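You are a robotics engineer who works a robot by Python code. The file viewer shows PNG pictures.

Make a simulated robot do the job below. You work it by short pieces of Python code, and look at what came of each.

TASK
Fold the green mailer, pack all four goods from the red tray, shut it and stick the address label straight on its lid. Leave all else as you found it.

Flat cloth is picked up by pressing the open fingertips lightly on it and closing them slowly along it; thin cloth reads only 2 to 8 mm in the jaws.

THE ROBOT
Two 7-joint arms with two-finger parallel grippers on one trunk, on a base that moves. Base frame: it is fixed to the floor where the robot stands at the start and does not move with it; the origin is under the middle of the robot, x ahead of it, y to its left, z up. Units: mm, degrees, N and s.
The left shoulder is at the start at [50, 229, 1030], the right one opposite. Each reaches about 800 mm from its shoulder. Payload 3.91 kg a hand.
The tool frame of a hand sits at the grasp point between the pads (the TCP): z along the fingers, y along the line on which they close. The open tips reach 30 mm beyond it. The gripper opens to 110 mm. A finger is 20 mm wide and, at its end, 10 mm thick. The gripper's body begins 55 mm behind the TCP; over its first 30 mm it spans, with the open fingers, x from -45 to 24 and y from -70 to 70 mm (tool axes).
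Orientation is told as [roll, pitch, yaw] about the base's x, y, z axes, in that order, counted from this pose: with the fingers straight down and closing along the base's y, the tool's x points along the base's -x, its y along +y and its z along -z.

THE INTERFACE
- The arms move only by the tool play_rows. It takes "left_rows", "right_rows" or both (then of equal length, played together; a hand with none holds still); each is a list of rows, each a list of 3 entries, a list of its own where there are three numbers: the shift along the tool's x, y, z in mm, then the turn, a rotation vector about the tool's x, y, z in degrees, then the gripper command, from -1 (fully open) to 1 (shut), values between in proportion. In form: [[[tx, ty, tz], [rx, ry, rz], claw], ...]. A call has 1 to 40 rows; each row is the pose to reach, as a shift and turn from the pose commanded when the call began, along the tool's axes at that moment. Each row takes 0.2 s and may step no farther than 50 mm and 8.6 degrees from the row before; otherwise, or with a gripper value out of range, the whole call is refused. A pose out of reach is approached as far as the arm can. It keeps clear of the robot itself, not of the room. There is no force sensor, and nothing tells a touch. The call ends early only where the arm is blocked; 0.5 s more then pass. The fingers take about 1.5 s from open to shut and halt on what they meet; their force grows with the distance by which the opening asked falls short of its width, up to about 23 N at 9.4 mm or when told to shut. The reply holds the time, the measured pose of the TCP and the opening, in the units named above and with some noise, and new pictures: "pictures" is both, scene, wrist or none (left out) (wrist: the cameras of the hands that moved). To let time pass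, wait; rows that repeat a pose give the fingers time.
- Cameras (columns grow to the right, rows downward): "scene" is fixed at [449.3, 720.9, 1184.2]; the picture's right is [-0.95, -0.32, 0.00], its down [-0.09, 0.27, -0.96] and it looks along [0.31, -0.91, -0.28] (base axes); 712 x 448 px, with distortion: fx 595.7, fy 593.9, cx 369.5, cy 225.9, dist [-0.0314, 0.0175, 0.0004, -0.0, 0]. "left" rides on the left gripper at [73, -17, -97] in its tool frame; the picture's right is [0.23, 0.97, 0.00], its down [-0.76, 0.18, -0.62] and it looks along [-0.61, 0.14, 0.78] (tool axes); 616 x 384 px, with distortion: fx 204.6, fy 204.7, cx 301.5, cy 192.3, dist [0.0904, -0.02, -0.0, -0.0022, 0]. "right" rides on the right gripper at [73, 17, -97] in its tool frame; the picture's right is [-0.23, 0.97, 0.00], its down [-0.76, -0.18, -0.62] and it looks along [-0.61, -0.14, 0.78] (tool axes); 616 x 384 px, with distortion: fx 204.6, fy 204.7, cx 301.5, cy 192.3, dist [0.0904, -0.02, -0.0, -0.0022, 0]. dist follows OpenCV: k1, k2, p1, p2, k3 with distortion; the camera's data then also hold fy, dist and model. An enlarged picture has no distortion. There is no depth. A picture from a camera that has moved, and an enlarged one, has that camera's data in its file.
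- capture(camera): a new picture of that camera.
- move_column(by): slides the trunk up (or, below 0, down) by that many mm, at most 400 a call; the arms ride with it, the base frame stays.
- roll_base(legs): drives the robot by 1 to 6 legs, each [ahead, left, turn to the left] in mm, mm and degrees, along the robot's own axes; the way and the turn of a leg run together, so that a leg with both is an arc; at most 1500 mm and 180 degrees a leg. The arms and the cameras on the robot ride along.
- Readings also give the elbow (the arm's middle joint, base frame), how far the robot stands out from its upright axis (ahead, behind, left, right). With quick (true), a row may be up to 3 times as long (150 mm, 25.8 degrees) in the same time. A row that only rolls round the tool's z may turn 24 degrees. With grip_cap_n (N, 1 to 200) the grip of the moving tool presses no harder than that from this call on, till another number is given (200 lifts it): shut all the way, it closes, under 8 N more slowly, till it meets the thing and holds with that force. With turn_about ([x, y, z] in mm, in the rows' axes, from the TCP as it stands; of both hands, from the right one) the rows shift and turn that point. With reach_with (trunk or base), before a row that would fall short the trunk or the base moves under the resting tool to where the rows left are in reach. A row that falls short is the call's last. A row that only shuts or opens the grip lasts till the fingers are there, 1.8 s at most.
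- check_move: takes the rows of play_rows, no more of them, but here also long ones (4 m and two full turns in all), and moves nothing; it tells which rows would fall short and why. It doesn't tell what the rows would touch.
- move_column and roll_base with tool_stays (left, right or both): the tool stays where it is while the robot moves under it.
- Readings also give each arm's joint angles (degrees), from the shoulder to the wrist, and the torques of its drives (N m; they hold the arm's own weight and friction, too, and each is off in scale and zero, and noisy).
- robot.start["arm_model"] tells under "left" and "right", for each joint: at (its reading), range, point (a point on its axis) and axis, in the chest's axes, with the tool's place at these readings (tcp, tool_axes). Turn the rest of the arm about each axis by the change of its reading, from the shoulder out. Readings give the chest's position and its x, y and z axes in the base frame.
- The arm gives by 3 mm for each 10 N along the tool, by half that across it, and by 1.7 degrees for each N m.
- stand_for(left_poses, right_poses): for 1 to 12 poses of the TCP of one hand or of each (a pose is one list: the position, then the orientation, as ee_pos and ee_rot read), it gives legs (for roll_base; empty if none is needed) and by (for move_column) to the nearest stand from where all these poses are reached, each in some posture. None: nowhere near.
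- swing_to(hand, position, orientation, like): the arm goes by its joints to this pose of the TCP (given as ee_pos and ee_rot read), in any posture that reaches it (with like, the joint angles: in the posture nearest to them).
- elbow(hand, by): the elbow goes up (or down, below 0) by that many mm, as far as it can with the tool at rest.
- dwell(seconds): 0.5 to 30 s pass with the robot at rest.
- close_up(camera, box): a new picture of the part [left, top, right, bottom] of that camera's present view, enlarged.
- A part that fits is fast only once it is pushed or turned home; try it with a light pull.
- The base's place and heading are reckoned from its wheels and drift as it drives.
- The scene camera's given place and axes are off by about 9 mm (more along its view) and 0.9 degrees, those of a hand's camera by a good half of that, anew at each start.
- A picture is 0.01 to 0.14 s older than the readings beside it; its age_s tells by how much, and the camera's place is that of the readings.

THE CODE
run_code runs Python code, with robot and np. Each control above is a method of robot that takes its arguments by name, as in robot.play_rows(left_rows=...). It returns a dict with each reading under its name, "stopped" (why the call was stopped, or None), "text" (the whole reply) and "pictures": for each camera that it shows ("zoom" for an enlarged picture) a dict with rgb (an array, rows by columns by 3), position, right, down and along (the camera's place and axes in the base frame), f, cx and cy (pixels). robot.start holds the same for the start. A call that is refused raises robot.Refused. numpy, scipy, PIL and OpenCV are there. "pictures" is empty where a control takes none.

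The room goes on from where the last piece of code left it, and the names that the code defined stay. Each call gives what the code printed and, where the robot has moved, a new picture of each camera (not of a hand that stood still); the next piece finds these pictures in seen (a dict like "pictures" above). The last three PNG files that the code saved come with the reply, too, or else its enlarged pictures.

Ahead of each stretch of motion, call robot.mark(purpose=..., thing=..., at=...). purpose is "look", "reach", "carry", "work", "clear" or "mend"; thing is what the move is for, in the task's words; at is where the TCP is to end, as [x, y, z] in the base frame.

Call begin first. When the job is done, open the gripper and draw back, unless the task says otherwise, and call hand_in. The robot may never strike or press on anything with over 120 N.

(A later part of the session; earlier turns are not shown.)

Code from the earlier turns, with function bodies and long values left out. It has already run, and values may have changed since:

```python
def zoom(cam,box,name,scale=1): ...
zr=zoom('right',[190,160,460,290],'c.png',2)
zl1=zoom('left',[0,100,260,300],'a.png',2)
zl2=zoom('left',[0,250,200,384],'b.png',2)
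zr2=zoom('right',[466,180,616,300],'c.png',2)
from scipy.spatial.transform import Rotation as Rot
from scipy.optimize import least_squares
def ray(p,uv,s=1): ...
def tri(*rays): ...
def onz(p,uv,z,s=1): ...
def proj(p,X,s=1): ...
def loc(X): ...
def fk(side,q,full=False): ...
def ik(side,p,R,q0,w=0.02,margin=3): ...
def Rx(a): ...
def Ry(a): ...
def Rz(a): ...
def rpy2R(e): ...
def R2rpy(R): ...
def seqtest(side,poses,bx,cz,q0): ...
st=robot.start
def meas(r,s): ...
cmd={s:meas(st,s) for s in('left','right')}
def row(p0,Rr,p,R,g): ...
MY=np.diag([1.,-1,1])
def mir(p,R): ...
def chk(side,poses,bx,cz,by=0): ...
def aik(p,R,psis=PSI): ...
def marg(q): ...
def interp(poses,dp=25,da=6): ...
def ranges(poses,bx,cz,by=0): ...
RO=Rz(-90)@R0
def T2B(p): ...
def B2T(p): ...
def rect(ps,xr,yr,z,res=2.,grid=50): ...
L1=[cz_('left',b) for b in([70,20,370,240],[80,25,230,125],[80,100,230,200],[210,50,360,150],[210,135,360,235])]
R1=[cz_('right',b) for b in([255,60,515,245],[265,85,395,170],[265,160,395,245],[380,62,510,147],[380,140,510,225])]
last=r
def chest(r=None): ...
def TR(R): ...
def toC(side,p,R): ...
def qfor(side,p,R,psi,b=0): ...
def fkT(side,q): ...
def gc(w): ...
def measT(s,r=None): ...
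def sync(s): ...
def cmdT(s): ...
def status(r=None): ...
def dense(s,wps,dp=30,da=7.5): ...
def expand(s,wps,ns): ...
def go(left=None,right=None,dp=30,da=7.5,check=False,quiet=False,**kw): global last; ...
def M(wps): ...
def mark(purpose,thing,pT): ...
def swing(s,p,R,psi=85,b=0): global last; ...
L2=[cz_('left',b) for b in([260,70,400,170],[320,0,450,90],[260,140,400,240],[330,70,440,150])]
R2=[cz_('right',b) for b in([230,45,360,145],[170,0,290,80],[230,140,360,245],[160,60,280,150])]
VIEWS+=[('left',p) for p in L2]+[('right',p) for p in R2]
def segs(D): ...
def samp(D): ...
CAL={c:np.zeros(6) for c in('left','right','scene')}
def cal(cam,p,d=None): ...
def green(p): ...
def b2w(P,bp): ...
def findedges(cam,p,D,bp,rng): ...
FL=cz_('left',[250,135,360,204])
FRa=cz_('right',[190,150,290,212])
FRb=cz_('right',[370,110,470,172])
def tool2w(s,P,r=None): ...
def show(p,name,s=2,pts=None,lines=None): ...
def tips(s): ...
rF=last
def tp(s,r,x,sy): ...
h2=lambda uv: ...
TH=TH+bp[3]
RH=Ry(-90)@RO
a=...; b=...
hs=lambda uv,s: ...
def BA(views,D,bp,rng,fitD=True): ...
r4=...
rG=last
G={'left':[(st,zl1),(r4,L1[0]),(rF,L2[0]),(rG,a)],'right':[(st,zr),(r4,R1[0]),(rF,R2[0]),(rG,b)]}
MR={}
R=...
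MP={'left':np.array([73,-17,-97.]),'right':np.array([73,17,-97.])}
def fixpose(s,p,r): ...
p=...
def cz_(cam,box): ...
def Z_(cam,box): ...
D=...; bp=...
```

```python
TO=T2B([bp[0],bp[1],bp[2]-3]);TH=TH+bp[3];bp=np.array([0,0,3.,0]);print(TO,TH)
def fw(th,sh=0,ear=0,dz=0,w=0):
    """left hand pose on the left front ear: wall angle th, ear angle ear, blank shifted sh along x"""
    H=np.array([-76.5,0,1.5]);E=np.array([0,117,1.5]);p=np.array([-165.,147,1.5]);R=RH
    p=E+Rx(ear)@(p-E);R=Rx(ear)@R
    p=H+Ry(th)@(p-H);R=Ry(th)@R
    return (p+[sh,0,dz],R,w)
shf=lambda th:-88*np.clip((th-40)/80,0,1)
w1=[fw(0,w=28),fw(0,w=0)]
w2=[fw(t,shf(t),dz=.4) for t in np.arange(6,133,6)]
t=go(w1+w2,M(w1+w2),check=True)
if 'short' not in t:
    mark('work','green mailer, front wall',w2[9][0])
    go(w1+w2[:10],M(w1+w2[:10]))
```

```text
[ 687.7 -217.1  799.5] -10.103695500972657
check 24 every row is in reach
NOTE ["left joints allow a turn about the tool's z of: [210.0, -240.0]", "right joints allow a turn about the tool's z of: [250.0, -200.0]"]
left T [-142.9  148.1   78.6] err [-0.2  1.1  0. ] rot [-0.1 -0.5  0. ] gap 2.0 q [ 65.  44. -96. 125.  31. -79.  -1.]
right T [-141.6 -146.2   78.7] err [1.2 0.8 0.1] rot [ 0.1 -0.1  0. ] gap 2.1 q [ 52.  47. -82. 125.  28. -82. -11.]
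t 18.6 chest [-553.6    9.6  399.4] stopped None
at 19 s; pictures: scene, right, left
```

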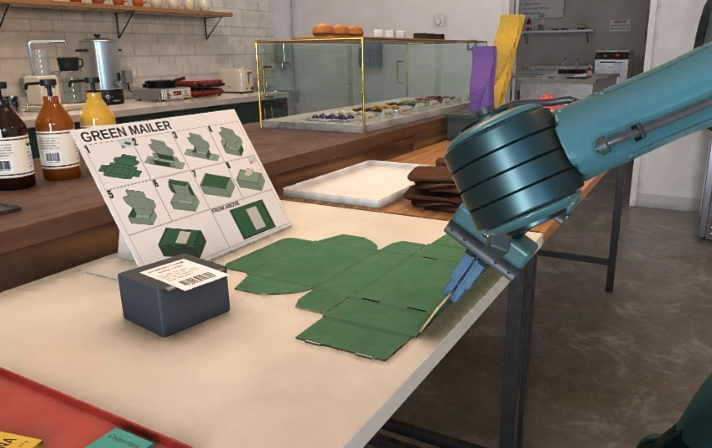

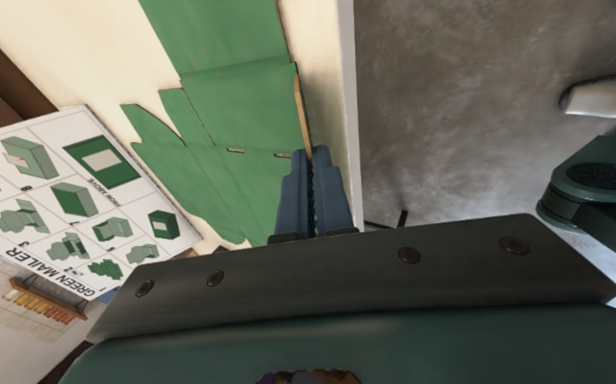

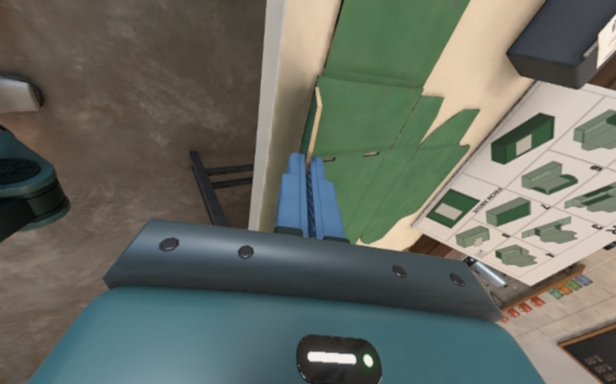

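```python
def hom(R=np.eye(3),t=(0,0,0)):
    H=np.eye(4);H[:3,:3]=R;H[:3,3]=t;return H
def hinge(p,R): p=np.array(p,float);return hom(R,p-R@p)
def ap(H,P): return np.array(P,float)@H[:3,:3].T+H[:3,3]
B=dict(x=0,y=0,z=0,yaw=0,pitch=0,fw=0,bw=0,lid=0,flap=0,feL=0,feR=0,beL=0,beR=0,oL=0,oR=0,s1L=0,s1R=0,s2L=0,s2R=0,wL=0,wR=0)
def frames(B):
    h=1.5;F={}
    F['floor']=hom(Rz(B['yaw']),(B['x'],B['y'],B['z']))@hinge((76.5,0,h),Ry(B['pitch']))
    F['fw']=F['floor']@hinge((-76.5,0,h),Ry(B['fw']));F['bw']=F['floor']@hinge((76.5,0,h),Ry(-B['bw']))
    F['lid']=F['bw']@hinge((151.5,0,h),Ry(-B['lid']));F['flap']=F['lid']@hinge((300,0,h),Ry(-B['flap']))
    for s,k in((1,'L'),(-1,'R')):
        F['fe'+k]=F['fw']@hinge((0,s*117,h),Rx(s*B['fe'+k]));F['be'+k]=F['bw']@hinge((0,s*117,h),Rx(s*B['be'+k]))
        F['o'+k]=F['floor']@hinge((0,s*120,h),Rx(s*B['o'+k]));F['s1'+k]=F['o'+k]@hinge((0,s*195,h),Rx(s*B['s1'+k]));F['s2'+k]=F['s1'+k]@hinge((0,s*202,h),Rx(s*B['s2'+k]))
        F['w'+k]=F['lid']@hinge((0,s*109.5,h),Rx(s*B['w'+k]))
    return F
OUT={'floor':[(-76.5,-120),(-76.5,120),(76.5,120),(76.5,-120)],'fw':[(-76.5,-117),(-149.8,-117),(-149.8,117),(-76.5,117)],'bw':[(76.5,-117),(151.5,-117),(151.5,117),(76.5,117)],
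'lid':[(151.5,-109.5),(300,-109.5),(300,109.5),(151.5,109.5)],'flap':[(300,-105),(342,-105),(354,-100),(360,-87),(360,87),(354,100),(342,105),(300,105)]}
for s,k in((1,'L'),(-1,'R')):
    e=[(80,117),(149.3,117),(145.9,164.5),(132.9,189.8),(83,189.8),(80,186)]
    OUT['be'+k]=[(x,s*y) for x,y in e];OUT['fe'+k]=[(-x,s*y) for x,y in e]
    OUT['o'+k]=[(-78,s*120),(-78,s*195),(78,s*195),(78,s*120)];OUT['s1'+k]=[(-73.6,s*195),(-73.6,s*202),(73.6,s*202),(73.6,s*195)]
    OUT['s2'+k]=[(-73.6,s*202),(-70.9,s*275.5),(70.9,s*275.5),(73.6,s*202)]
    OUT['w'+k]=[(154,s*109.5),(156,s*121),(163,s*135),(176,s*150),(195,s*164),(215,s*175.5),(271.3,s*175.5),(294.8,s*109.5)]
def outlines(B,keys=None):
    F=frames(B);return [T2B(ap(F[k],[(x,y,1.5) for x,y in OUT[k]+OUT[k][:1]])) for k in (keys or OUT)]
def view(cam,box,name=None,s=1.8,over=True):
    p=Z_(cam,box);im=show(p,name,s,lines=outlines(B) if over else None);return p,im
w3=[fw(t,-88,dz=.4) for t in (126,118,110,102,94,87)]
mark('work','green mailer, front wall',w3[-1][0])
go(w2[10:]+w3,M(w2[10:]+w3))
B.update(x=-88,fw=87)
view('scene',[230,190,590,415],'a.png')
view('left',[150,0,500,240],'b.png');view('right',[120,0,470,240],'c.png');
```

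```text
NOTE ["left joints allow a turn about the tool's z of: [160.0, -210.0]", "right joints allow a turn about the tool's z of: [210.0, -160.0]"]
left T [-168.6  147.5   90.3] err [0.5 0.5 0. ] rot [-0.1 -0.1  0. ] gap 2.1 q [ 71.  42. -91. 116.  68. -83. -14.]
right T [-169.6 -146.5   91.4] err [-0.5  0.5  1.1] rot [-0. -0.  0.] gap 2.1 q [ 70.  45. -90. 117.  68. -83. -17.]
t 23.6 chest [-554.2   10.3  397.6] stopped None
at 24 s; pictures: scene, right, left, a.png, b.png, c.png
```

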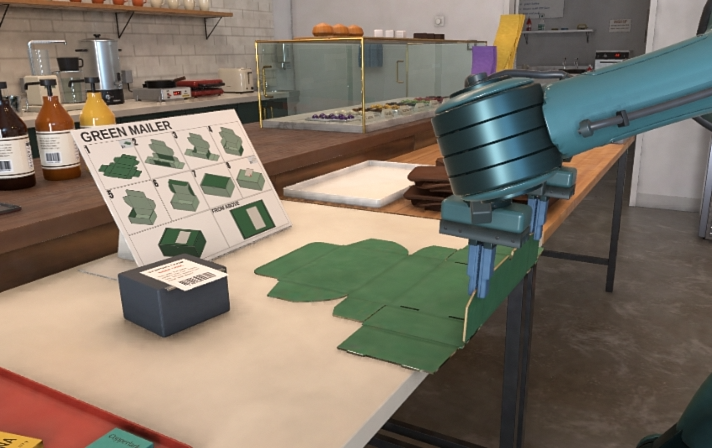

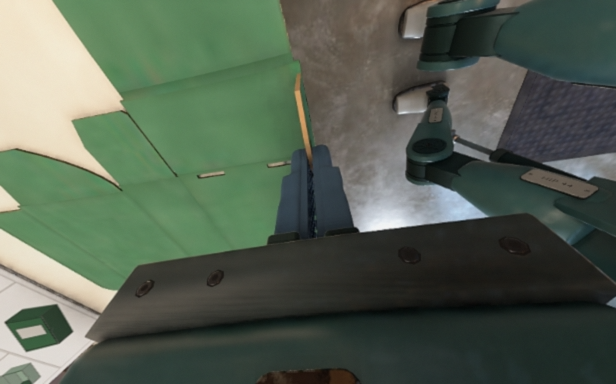

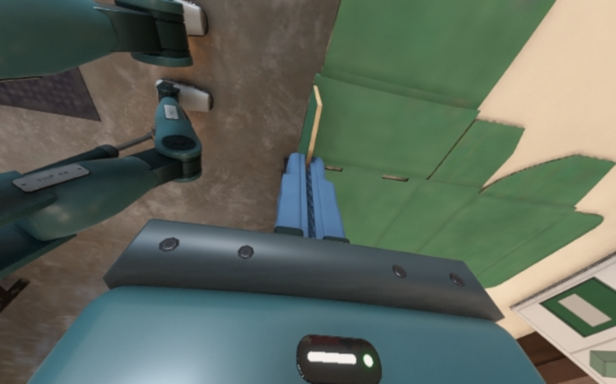

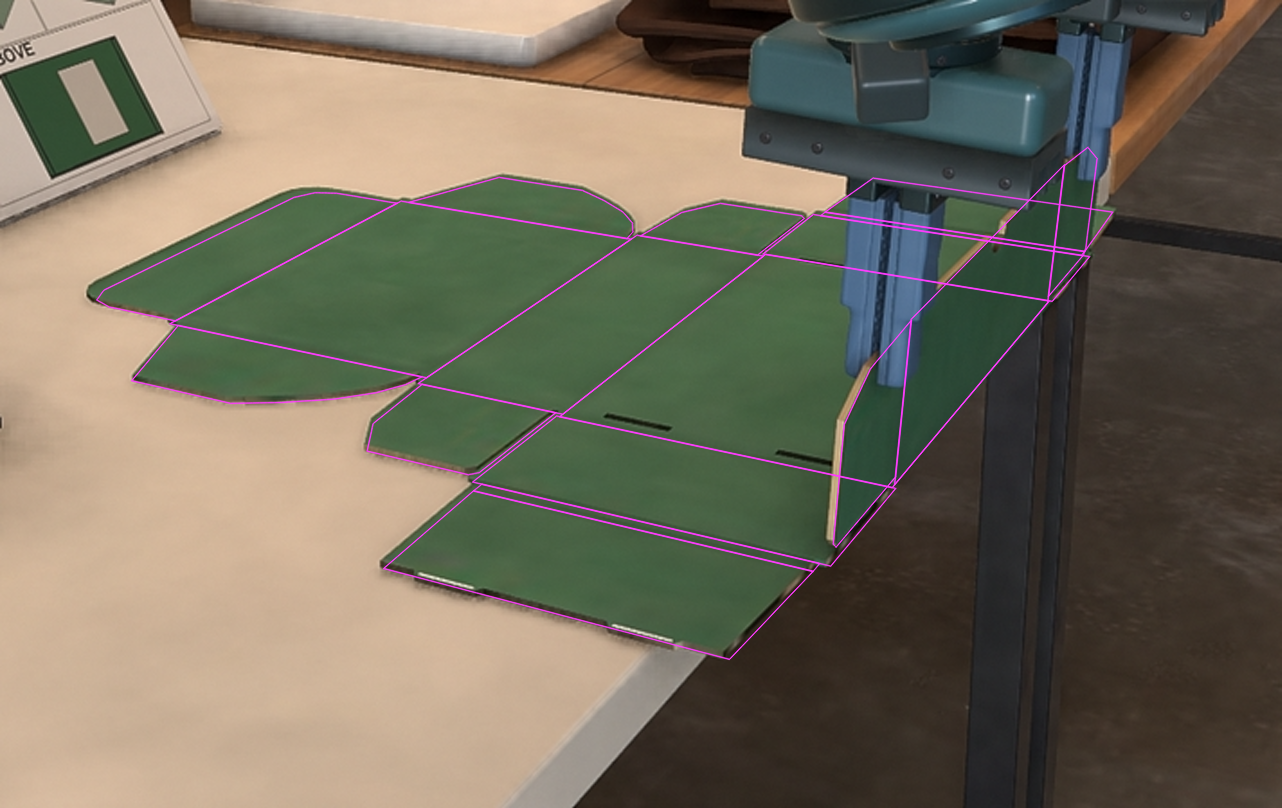

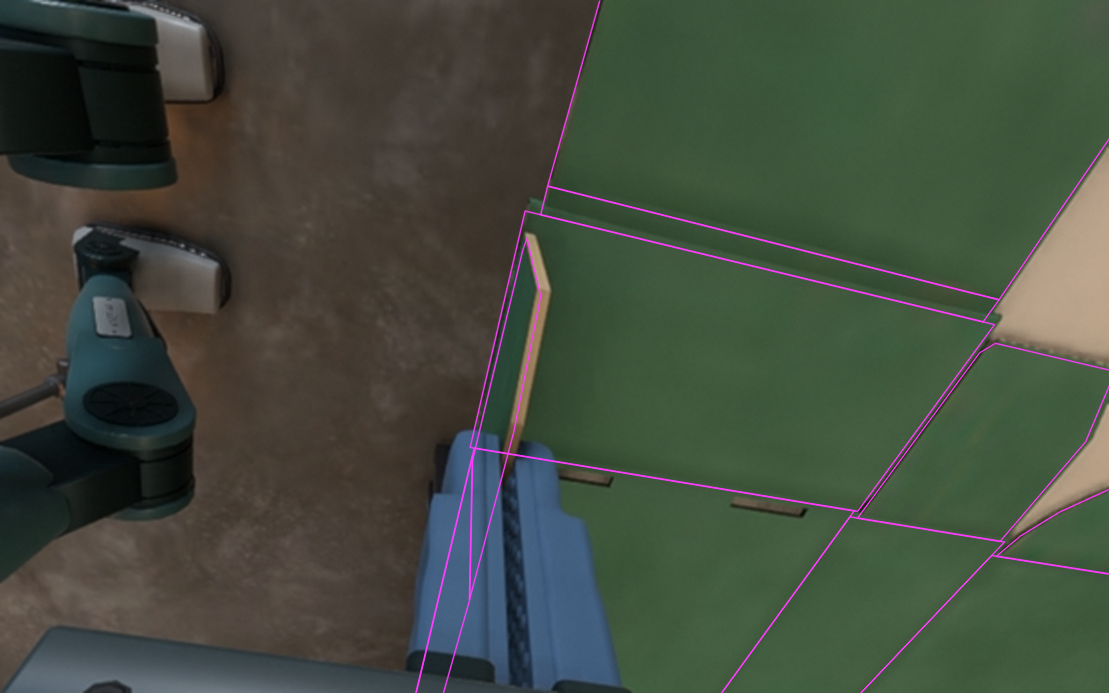

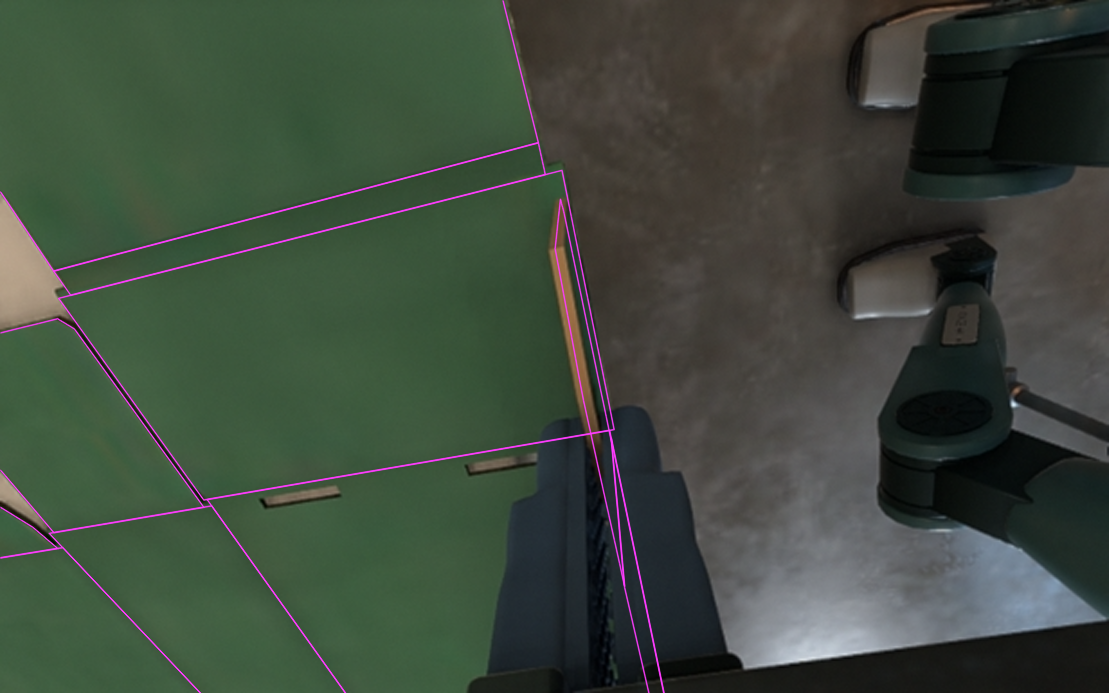

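```python
OUT['flap']=[(300,-105),(346,-105),(359,-100),(365,-87),(365,87),(359,100),(346,105),(300,105)]
mark('work','green mailer, front wall',w3[-1][0])
w=[fw(87,-88,dz=.4,w=50)]
go(w,M(w))
view('scene',[400,230,570,380],'a.png');view('left',[200,40,420,190],'b.png');
```

```text
NOTE ["left joints allow a turn about the tool's z of: [160.0, -210.0]", "right joints allow a turn about the tool's z of: [210.0, -160.0]"]
left T [-168.1  149.    90.4] err [1.1 2.  0.1] rot [-0.2 -0.1  0. ] gap 50.3 q [ 71.  42. -91. 116.  68. -83. -14.]
right T [-170.2 -146.    91.5] err [-1.1  1.   1.2] rot [-0.1 -0.2 -0.1] gap 50.0 q [ 70.  45. -90. 117.  68. -83. -17.]
t 24.5 chest [-554.    10.3  397.6] stopped None
at 25 s; pictures: scene, right, left, a.png, b.png
```

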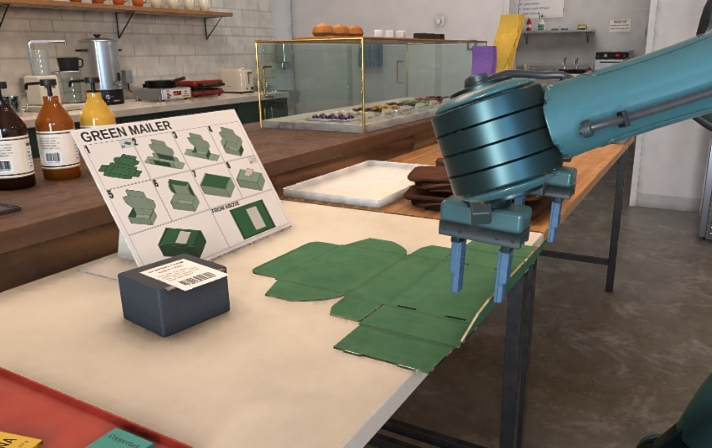

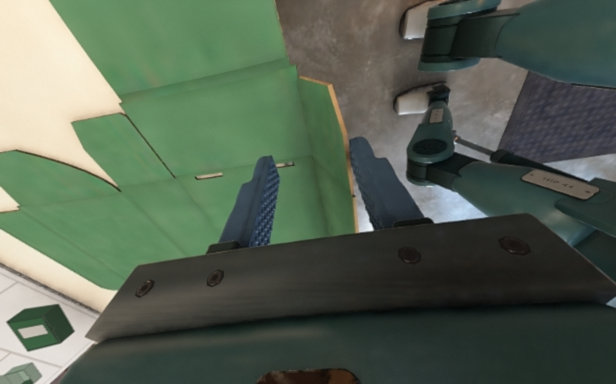

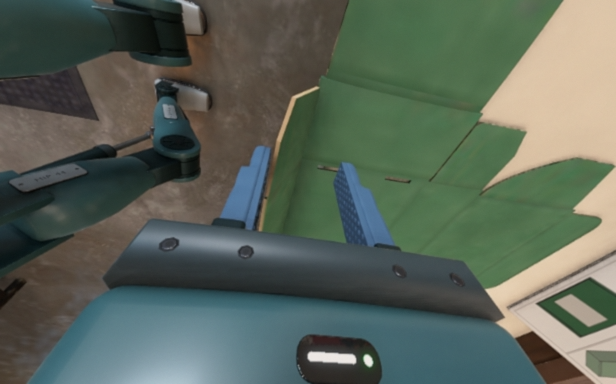

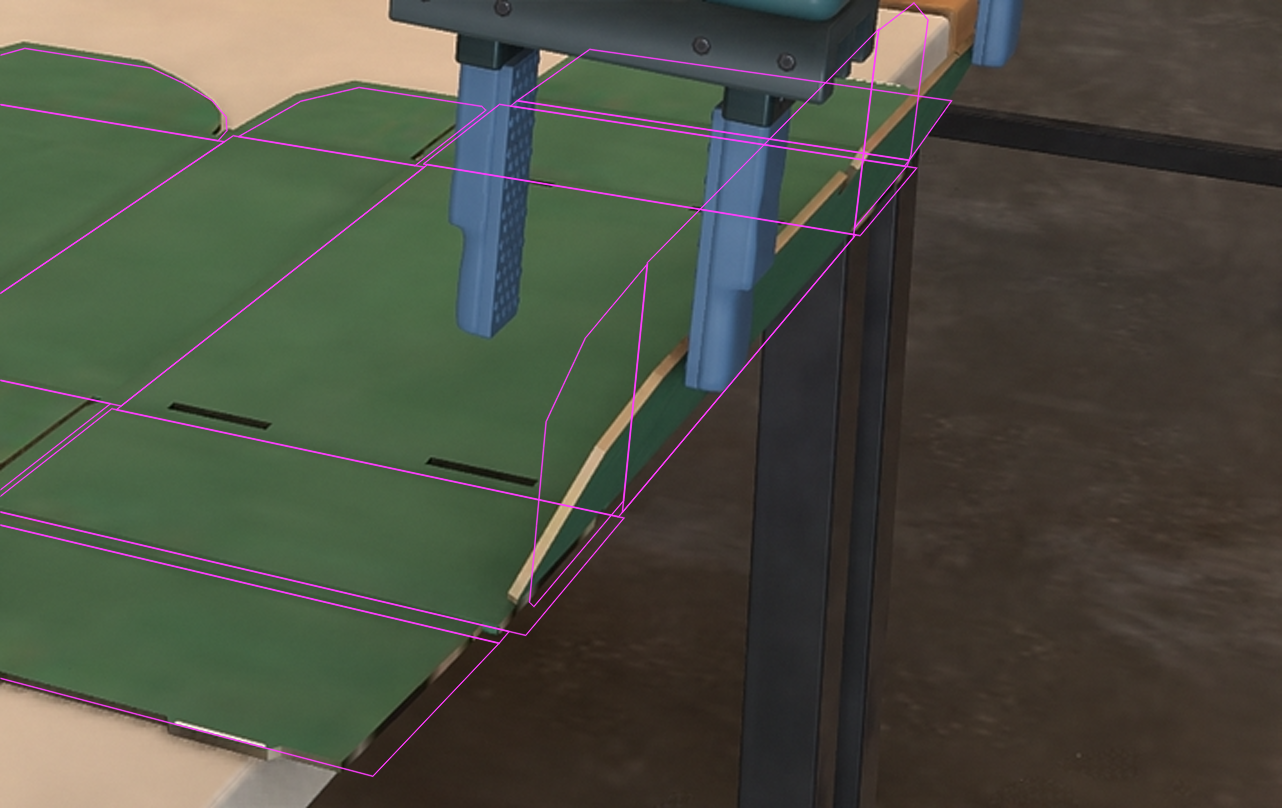

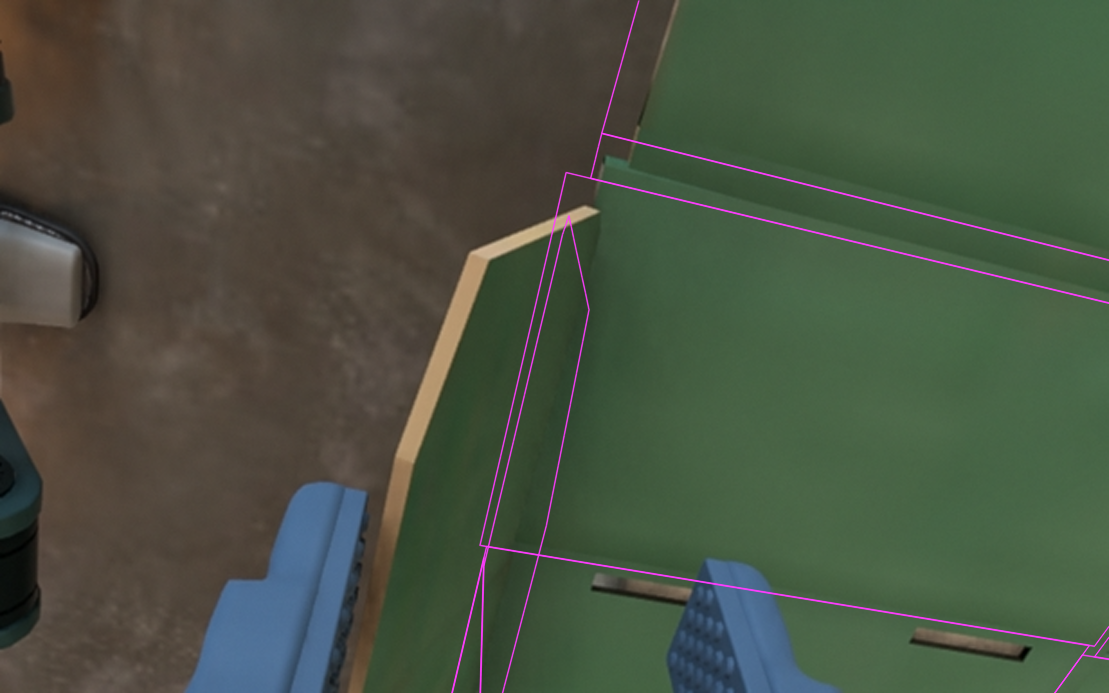

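```python
ps,_=view('scene',[400,230,570,380]);pl,_=view('left',[200,40,420,190])
def fit(obs,keys,s=1.8,prior=None):
    def f(x):
        Bb=dict(B);Bb.update(zip(keys,x));F=frames(Bb);res=[]
        for p,k,P,uv in obs:
            X=T2B(ap(F[k],P));d=np.linalg.norm(X-p['position']);res.append((proj(p,X,s)[0]-uv)/s/p['f']*d)
        res.append((x-x0)*1e-3)
        return np.concatenate(res)
    x0=np.array([B[k] for k in keys],float)
    r=least_squares(f,x0);B.update(zip(keys,map(float,r.x)));print({k:round(B[k],1) for k in keys},'res mm',r.fun[:2*len(obs)])
fit([(pl,'feL',(-132.9,189.8,3),(488,260)),(pl,'feL',(-145.9,164.5,3),(413,463)),(pl,'feL',(-83,189.8,3),(599,211)),(pl,'oL',(-78,196,3),(607,157)),
(ps,'feL',(-132.9,189.8,0),(604,453)),(ps,'feL',(-83,189.8,0),(518,600)),(ps,'floor',(-24.5,111,3),(430,458)),(ps,'floor',(56,111,3),(173,403)),(pl,'floor',(56,111,3),(1024,660))],['x','y','yaw','fw'])
F=frames(B);print(ap(F['feL'],(-147.2,147,0)),measT('left')[0]+measT('left')[1]@[0,-25,30])
```

```text
{'x': -82.6, 'y': 2.0, 'yaw': -0.1, 'fw': 65.2} res mm [ 0.3 -0.   0.5  0.7 -0.  -0.5 -0.5  0.9  0.2  1.5 -0.   2.  -0.3  0.4 -0.2  0.6 -0.1  0.8]
[-189.7  149.2   65.1] [-191.4  148.9   59.1]
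at 25 s; pictures: 078_zoom.png, 079_zoom.png
```

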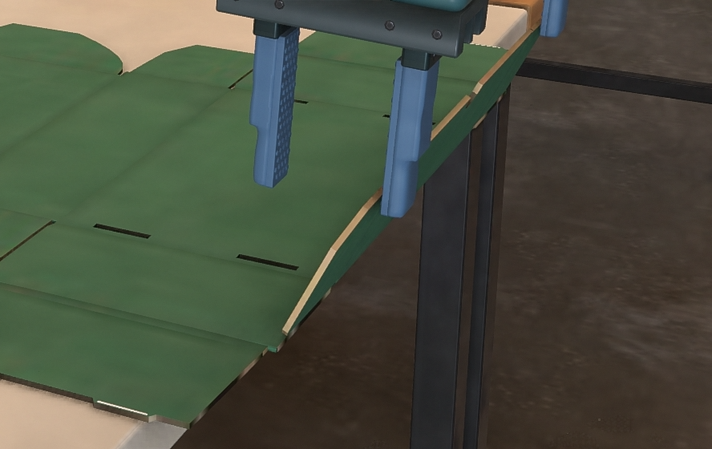

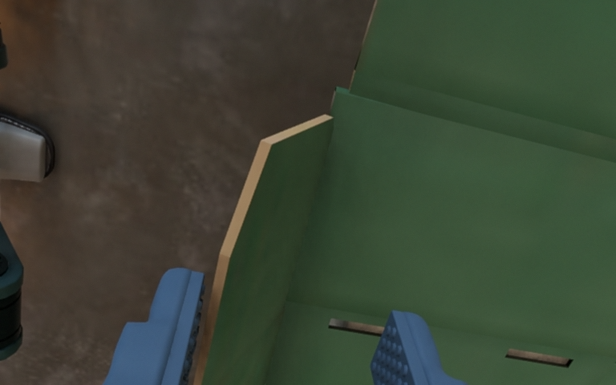

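```python
def u_(t): t=np.radians(t);return np.array([-np.cos(t),0,np.sin(t)])
def n_(t): t=np.radians(t);return np.array([np.sin(t),0,np.cos(t)])
ROr=MY@RO@MY
def wallpose(th,psi,w,sh,y=-40,r=55,wc=None):
    H=np.array([-76.5+sh,y,1.9]);Pt=H+r*u_(th)-1.5*n_(th)
    return (Pt+30*u_(psi)+max(w,3)/2*n_(psi),Ry(psi-90)@ROr,w)
x0=B['x']
Rw=[(np.array([-182,-95,86.]),Ry(-14)@ROr,40),(wallpose(65,65,0,x0)[0],Ry(-25)@ROr,26)]
Lw=[(np.array([-176,205,92.]),Ry(-8)@RO,44),(np.array([-190,237,66.]),Ry(-42)@RO,28)]
Rw2=[wallpose(65,65,0,x0)]
shf=lambda t:x0+(-92-x0)*np.clip((t-65)/50,0,1)
Rw3=[wallpose(t,t,0,shf(t)) for t in np.linspace(72,135,10)]
piv=[wallpose(138,132,10,-92),wallpose(143,126,18,-92),wallpose(149,119,25,-92),wallpose(155,112,25,-92),wallpose(160,105,25,-92),wallpose(165,98,25,-92)]
t=go(right=Rw+Rw2+Rw3+piv,check=True)+go(left=Lw,check=True)
if 'short' not in t:
    mark('reach','green mailer, front wall',Rw[-1][0])
    go(Lw,Rw,quiet=True)
    mark('work','green mailer, front wall',piv[-1][0])
    go(right=Rw2+Rw3+piv)
    B.update(x=-92,fw=165)
    view('scene',[330,200,600,400],'a.png');view('right',[170,30,470,240],'b.png');
```

```text
check 21 every row is in reach
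check 7 every row is in reach
NOTE ["left joints allow a turn about the tool's z of: [200.0, -260.0]", "right joints allow a turn about the tool's z of: [220.0, -230.0]"]
NOTE ["right joints allow a turn about the tool's z of: [220.0, -140.0]"]
left T [-192.5  237.2   67.5] err [-2.5  0.2  1.5] rot [-0.1 -0.3  0.1] gap 28.3 q [  53.   66. -100.  136.    1.  -70.    4.]
right T [-101.6  -38.5   62.4] err [-2.4  1.5 16.8] rot [0.2 1.5 0.2] gap 28.0 q [ 68.  17. -86.  78.  79. -88. -29.]
t 30.6 chest [-556.6   10.6  399.9] stopped None
at 33 s; pictures: scene, right, left, a.png, b.png
```

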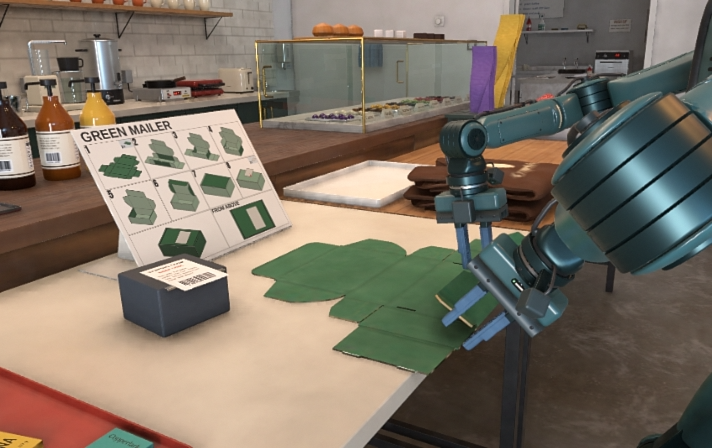

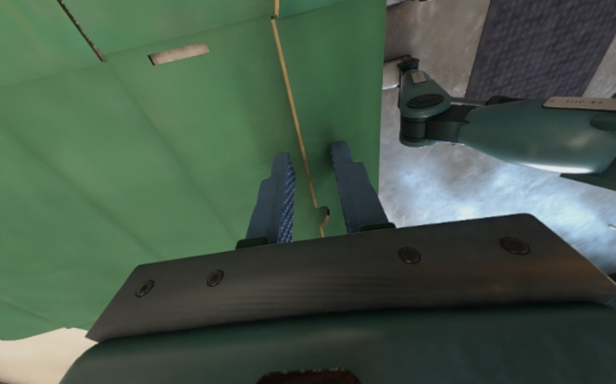

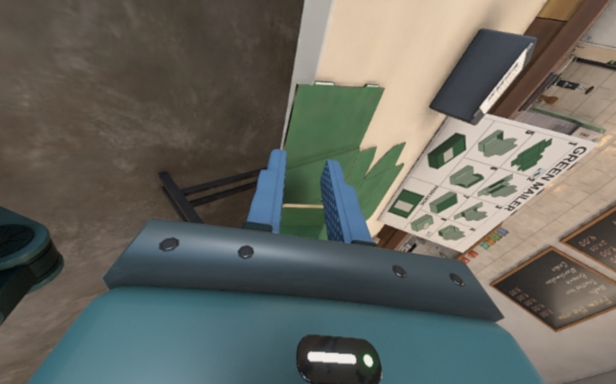

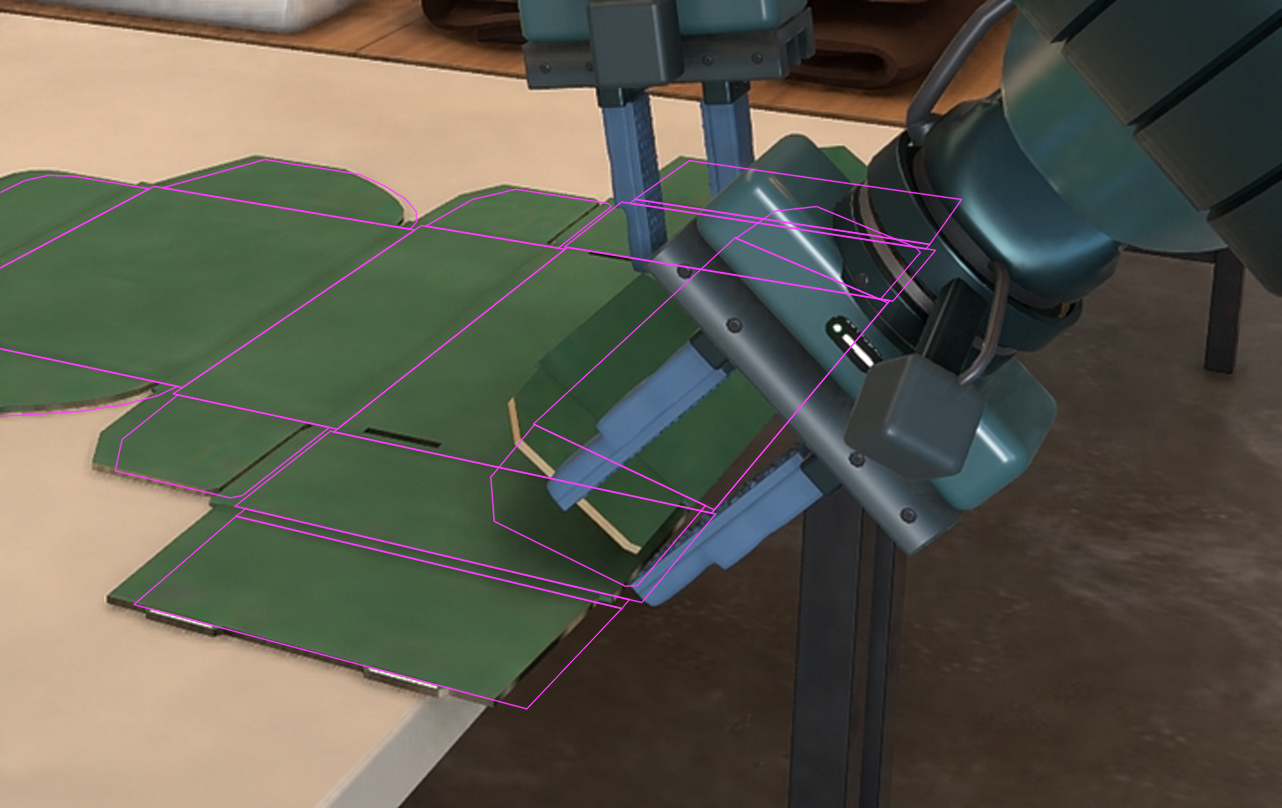

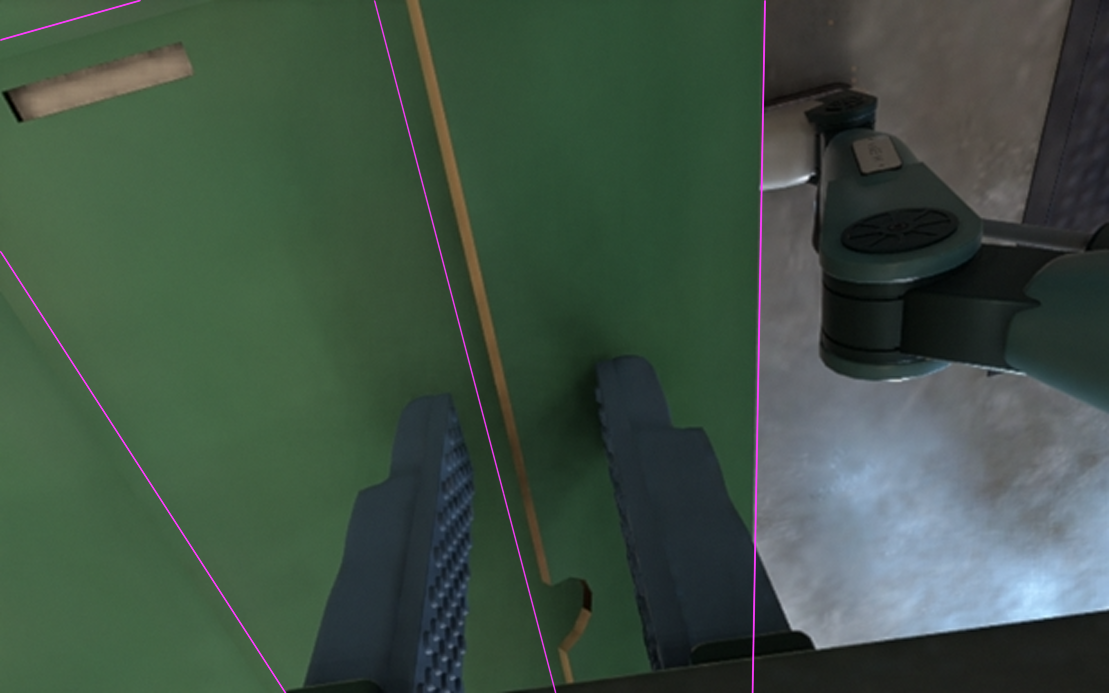

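```python
pr,_=view('right',[170,30,470,240]);ps,_=view('scene',[330,200,600,400])
fit([(ps,'feL',(-132.9,189.8,0),(520,441)),(ps,'feL',(-145.9,164.5,0),(514,399)),(ps,'feL',(-83,189.8,0),(641,549)),(ps,'floor',(56,111,3),(367,428)),(ps,'s2L',(70.9,275.5,3),(107,599)),(pr,'floor',(56,-111,3),(21,122)),(pr,'floor',(24.5,-111,3),(192,73))],['x','y','yaw','fw'])
print(last['right_joint torques'])
x0=B['x']
back=[wallpose(141,102,25,x0),wallpose(132,102,25,x0),wallpose(120,100,25,x0),wallpose(105,95,30,x0),wallpose(90,88,36,x0),wallpose(75,78,42,x0),wallpose(60,68,46,x0)]
mark('clear','green mailer, front wall',back[-1][0])
go(right=back)
B.update(fw=68)
pr,_=view('right',[150,0,500,240],'b.png');ps,_=view('scene',[330,200,600,400],'a.png');pl,_=view('left',[240,60,440,240],'c.png')
```

```text
{'x': -86.9, 'y': 3.9, 'yaw': -0.4, 'fw': 133.9} res mm [ 0.3  5.4  4.4  0.2 -9.3  9.2  3.5  0.1  2.5 -0.4 -1.9 -0.8 -1.4 -0.4]
[5.62, 0.09, -2.58, -2.97, -2.83, 1.77, 0.18]
NOTE ["right joints allow a turn about the tool's z of: [220.0, -220.0]"]
left T [-189.9  238.    66.7] err [0.1 1.  0.7] rot [-0.1 -0.1  0.1] gap 28.3 q [  53.   66. -100.  136.    2.  -70.    4.]
right T [-182.2  -40.    83.4] err [-0.1 -0.  -1.8] rot [0.3 0.1 0. ] gap 45.6 q [ 68.  26. -97. 121.  43. -89.   7.]
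t 38.2 chest [-553.7   11.4  397.1] stopped None
at 38 s; pictures: scene, right, b.png, a.png, c.png
```

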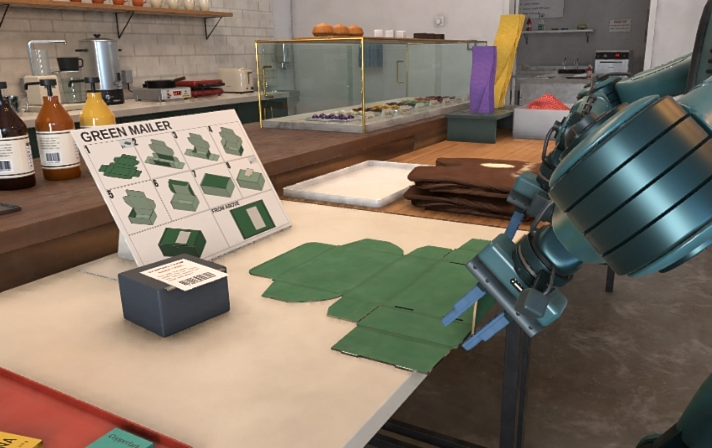

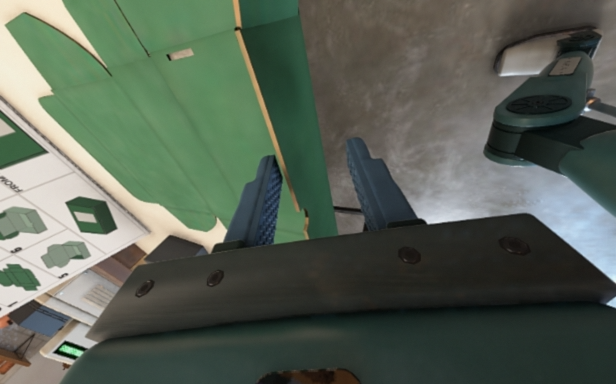

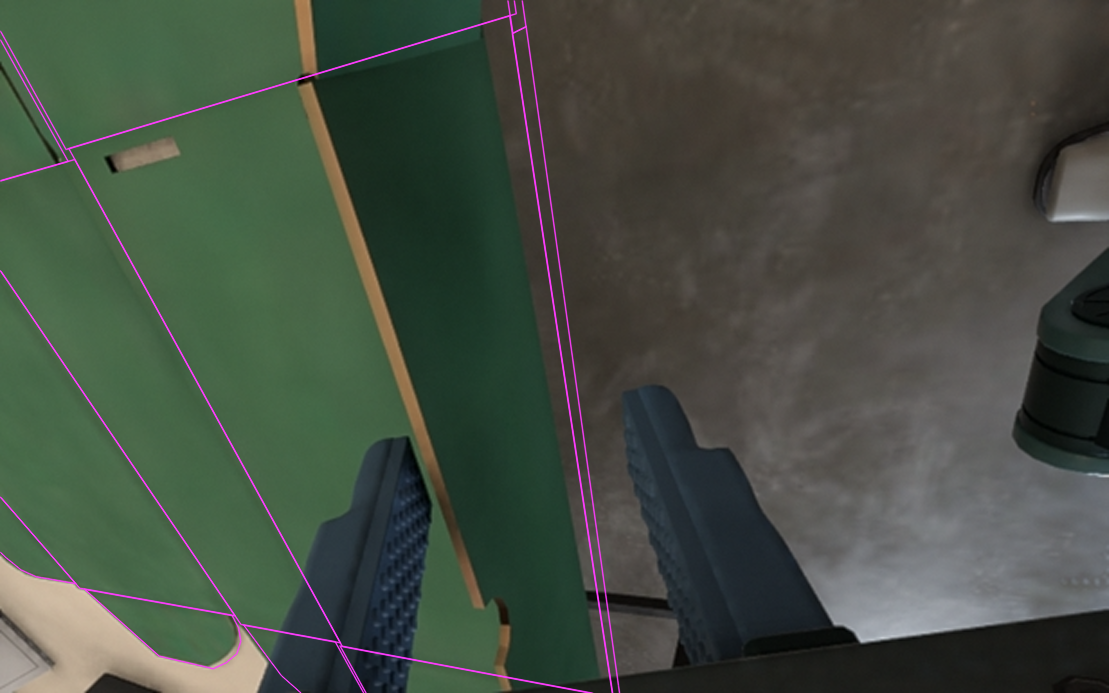

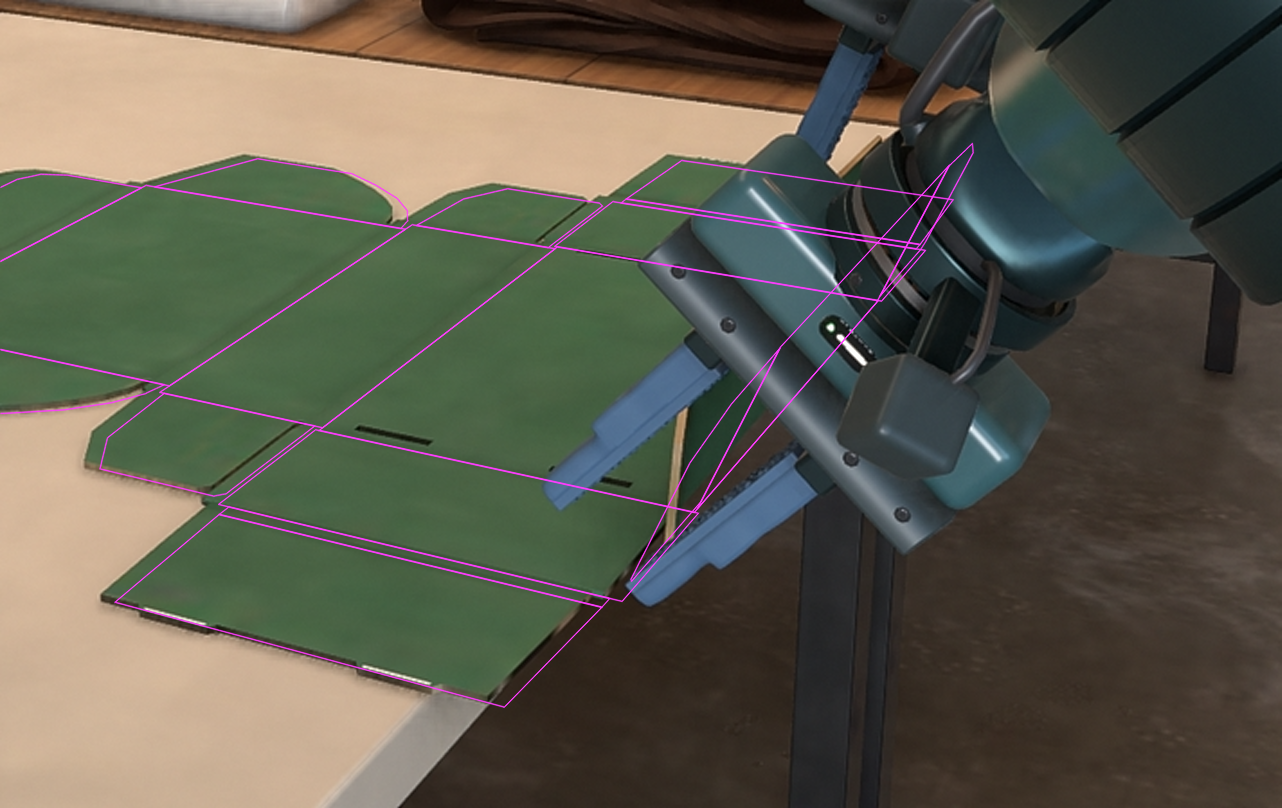

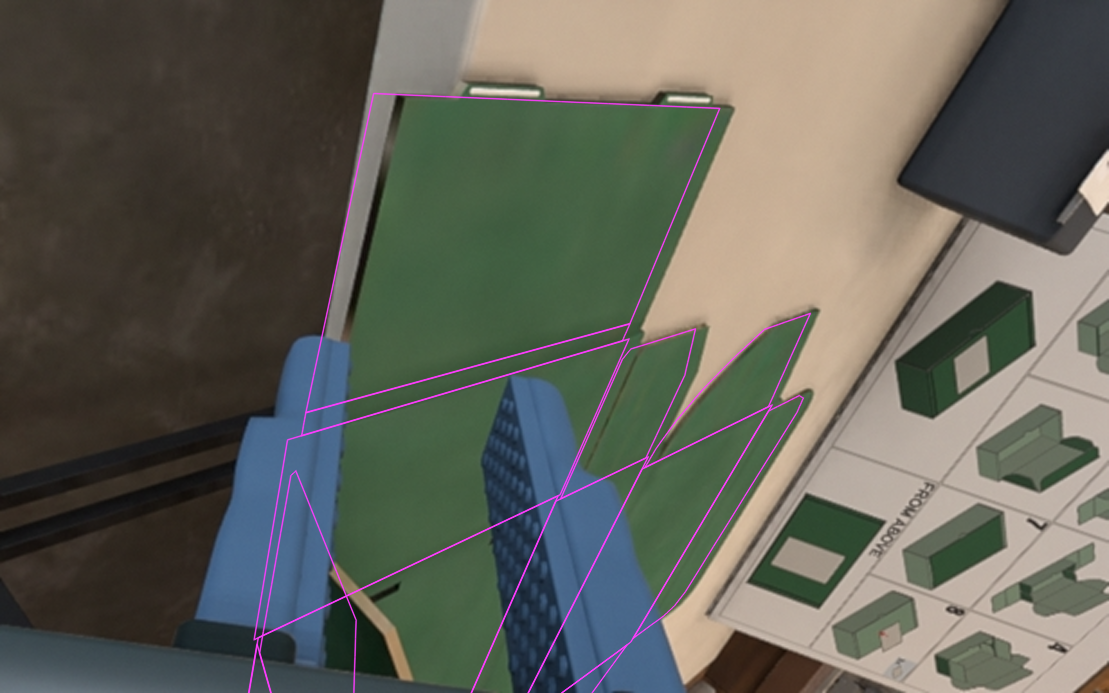

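```python
B.update(x=-80,fw=92)
ps,_=view('scene',[420,250,540,370],'a.png',over=False);pr,_=view('right',[170,0,370,130],'b.png',over=False);pl,_=view('left',[255,150,355,240],'c.png',over=False)
```

```text
at 38 s; pictures: a.png, b.png, c.png
```

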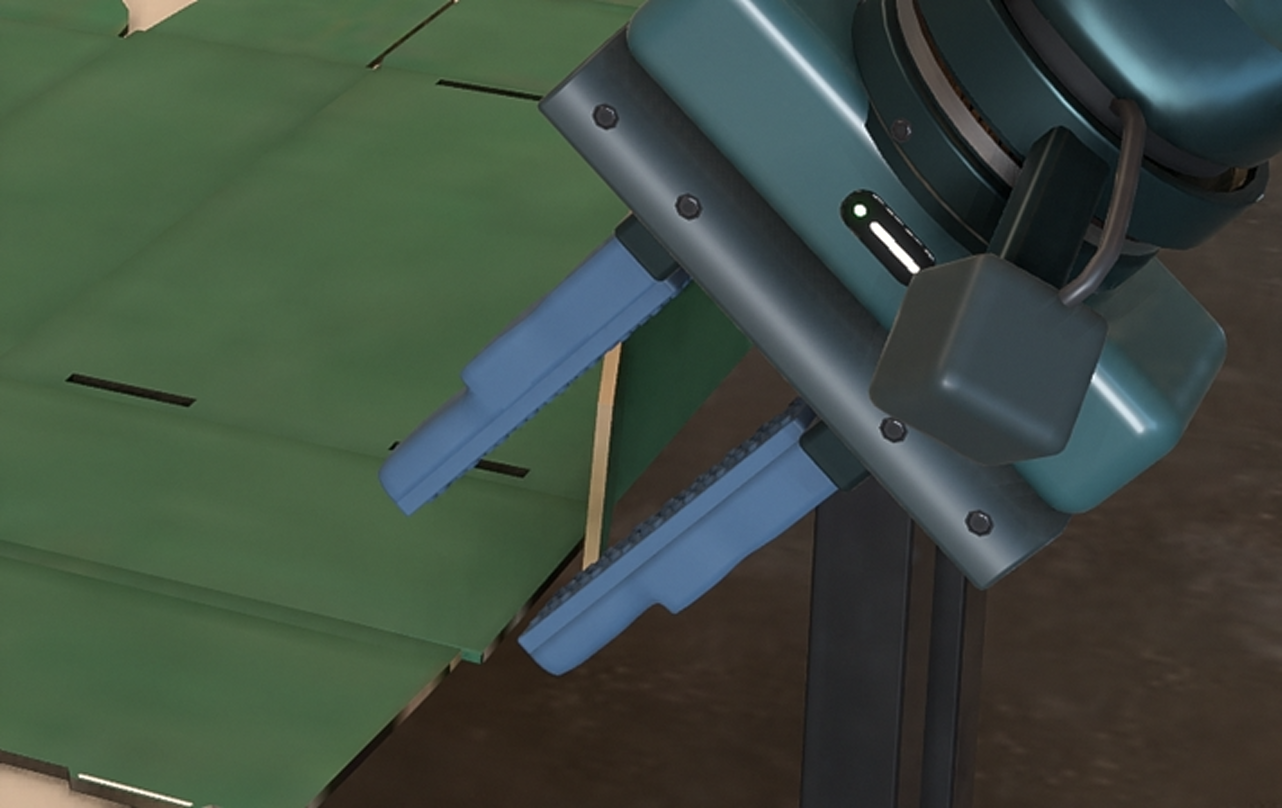

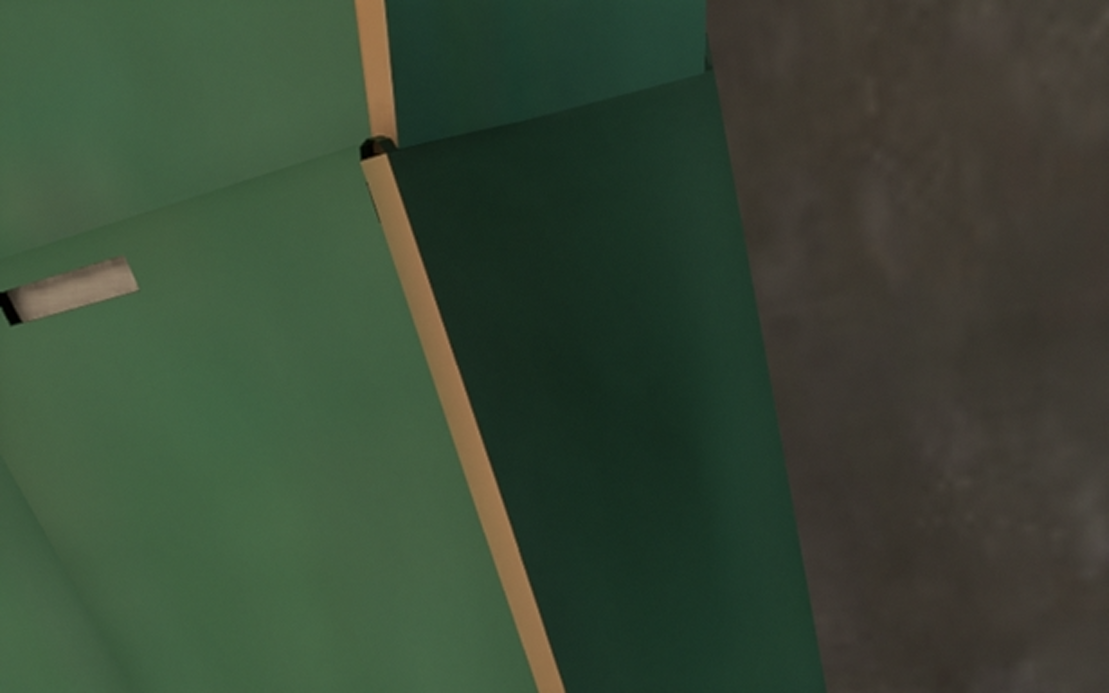

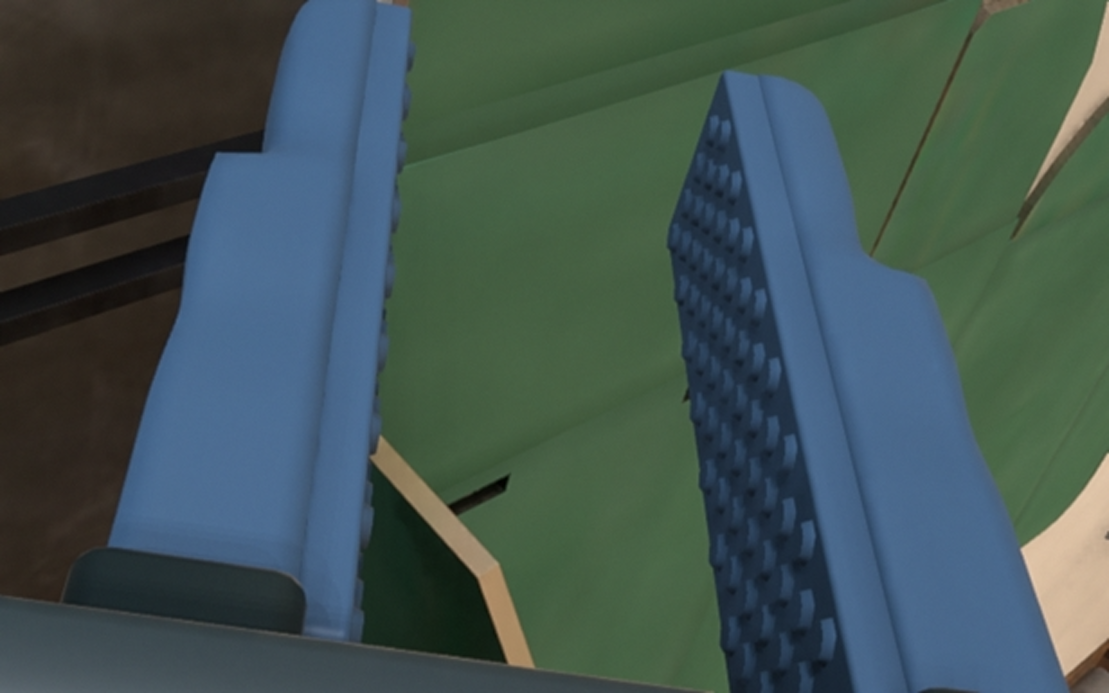

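```python
pl2,_=view('left',[240,60,440,240],over=False);pr2,_=view('right',[150,0,500,240],over=False)
fit([(ps,'floor',(56,111,3),(72,373)),(ps,'floor',(-56,116,3),(525,477)),(ps,'floor',(56,-116,3),(442,79)),(ps,'oL',(-78,196,3),(483,655)),(ps,'feL',(-83,189.8,3),(584,561)),
(pl2,'s2L',(-70.9,275.5,3),(405,97)),(pl2,'s2L',(70.9,275.5,3),(734,108)),(pl,'feL',(-132.9,189.8,3),(498,562)),(pr,'floor',(56,-111,3),(11,325)),(pr,'floor',(24.5,-111,3),(138,290)),(pr,'fw',(-149.8,-117,0),(387,154)),(pr2,'fw',(-149.8,-11,0),(485,608)),(pr,'feR',(-80,-117,0),(706,70))],['x','y','yaw','fw','feL'])
B['feR']=B['feL']
show(pr2,'a.png',1.8,lines=outlines(B));show(ps,'b.png',1.8,lines=outlines(B))
F=frames(B);p,R=measT('right');print(ap(F['fw'],(-149.8,-40,3)),[p+R@[0,sy*22.8,z] for sy in(1,-1) for z in(30,0)])
```

```text
{'x': -80.5, 'y': 3.3, 'yaw': -0.4, 'fw': 89.4, 'feL': -15.6} res mm [ 1.4 -0.1 -0.6  0.2  0.6  0.7 -0.3 -0.3 -1.6 14.8 -1.1  0.6 -0.8  1.2  0.1 -0.3 -1.4 -0.4 -0.6 -0.3 -1.5  0.3 -2.2  0.   1.  -0.3]
[-156.6  -36.2   74.8] [array([-192.2,  -39.9,   47. ]), array([-203.4,  -40. ,   74.9]), array([-149.9,  -39.9,   64.1]), array([-161.1,  -40.1,   91.9])]
at 38 s; pictures: a.png, b.png
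```

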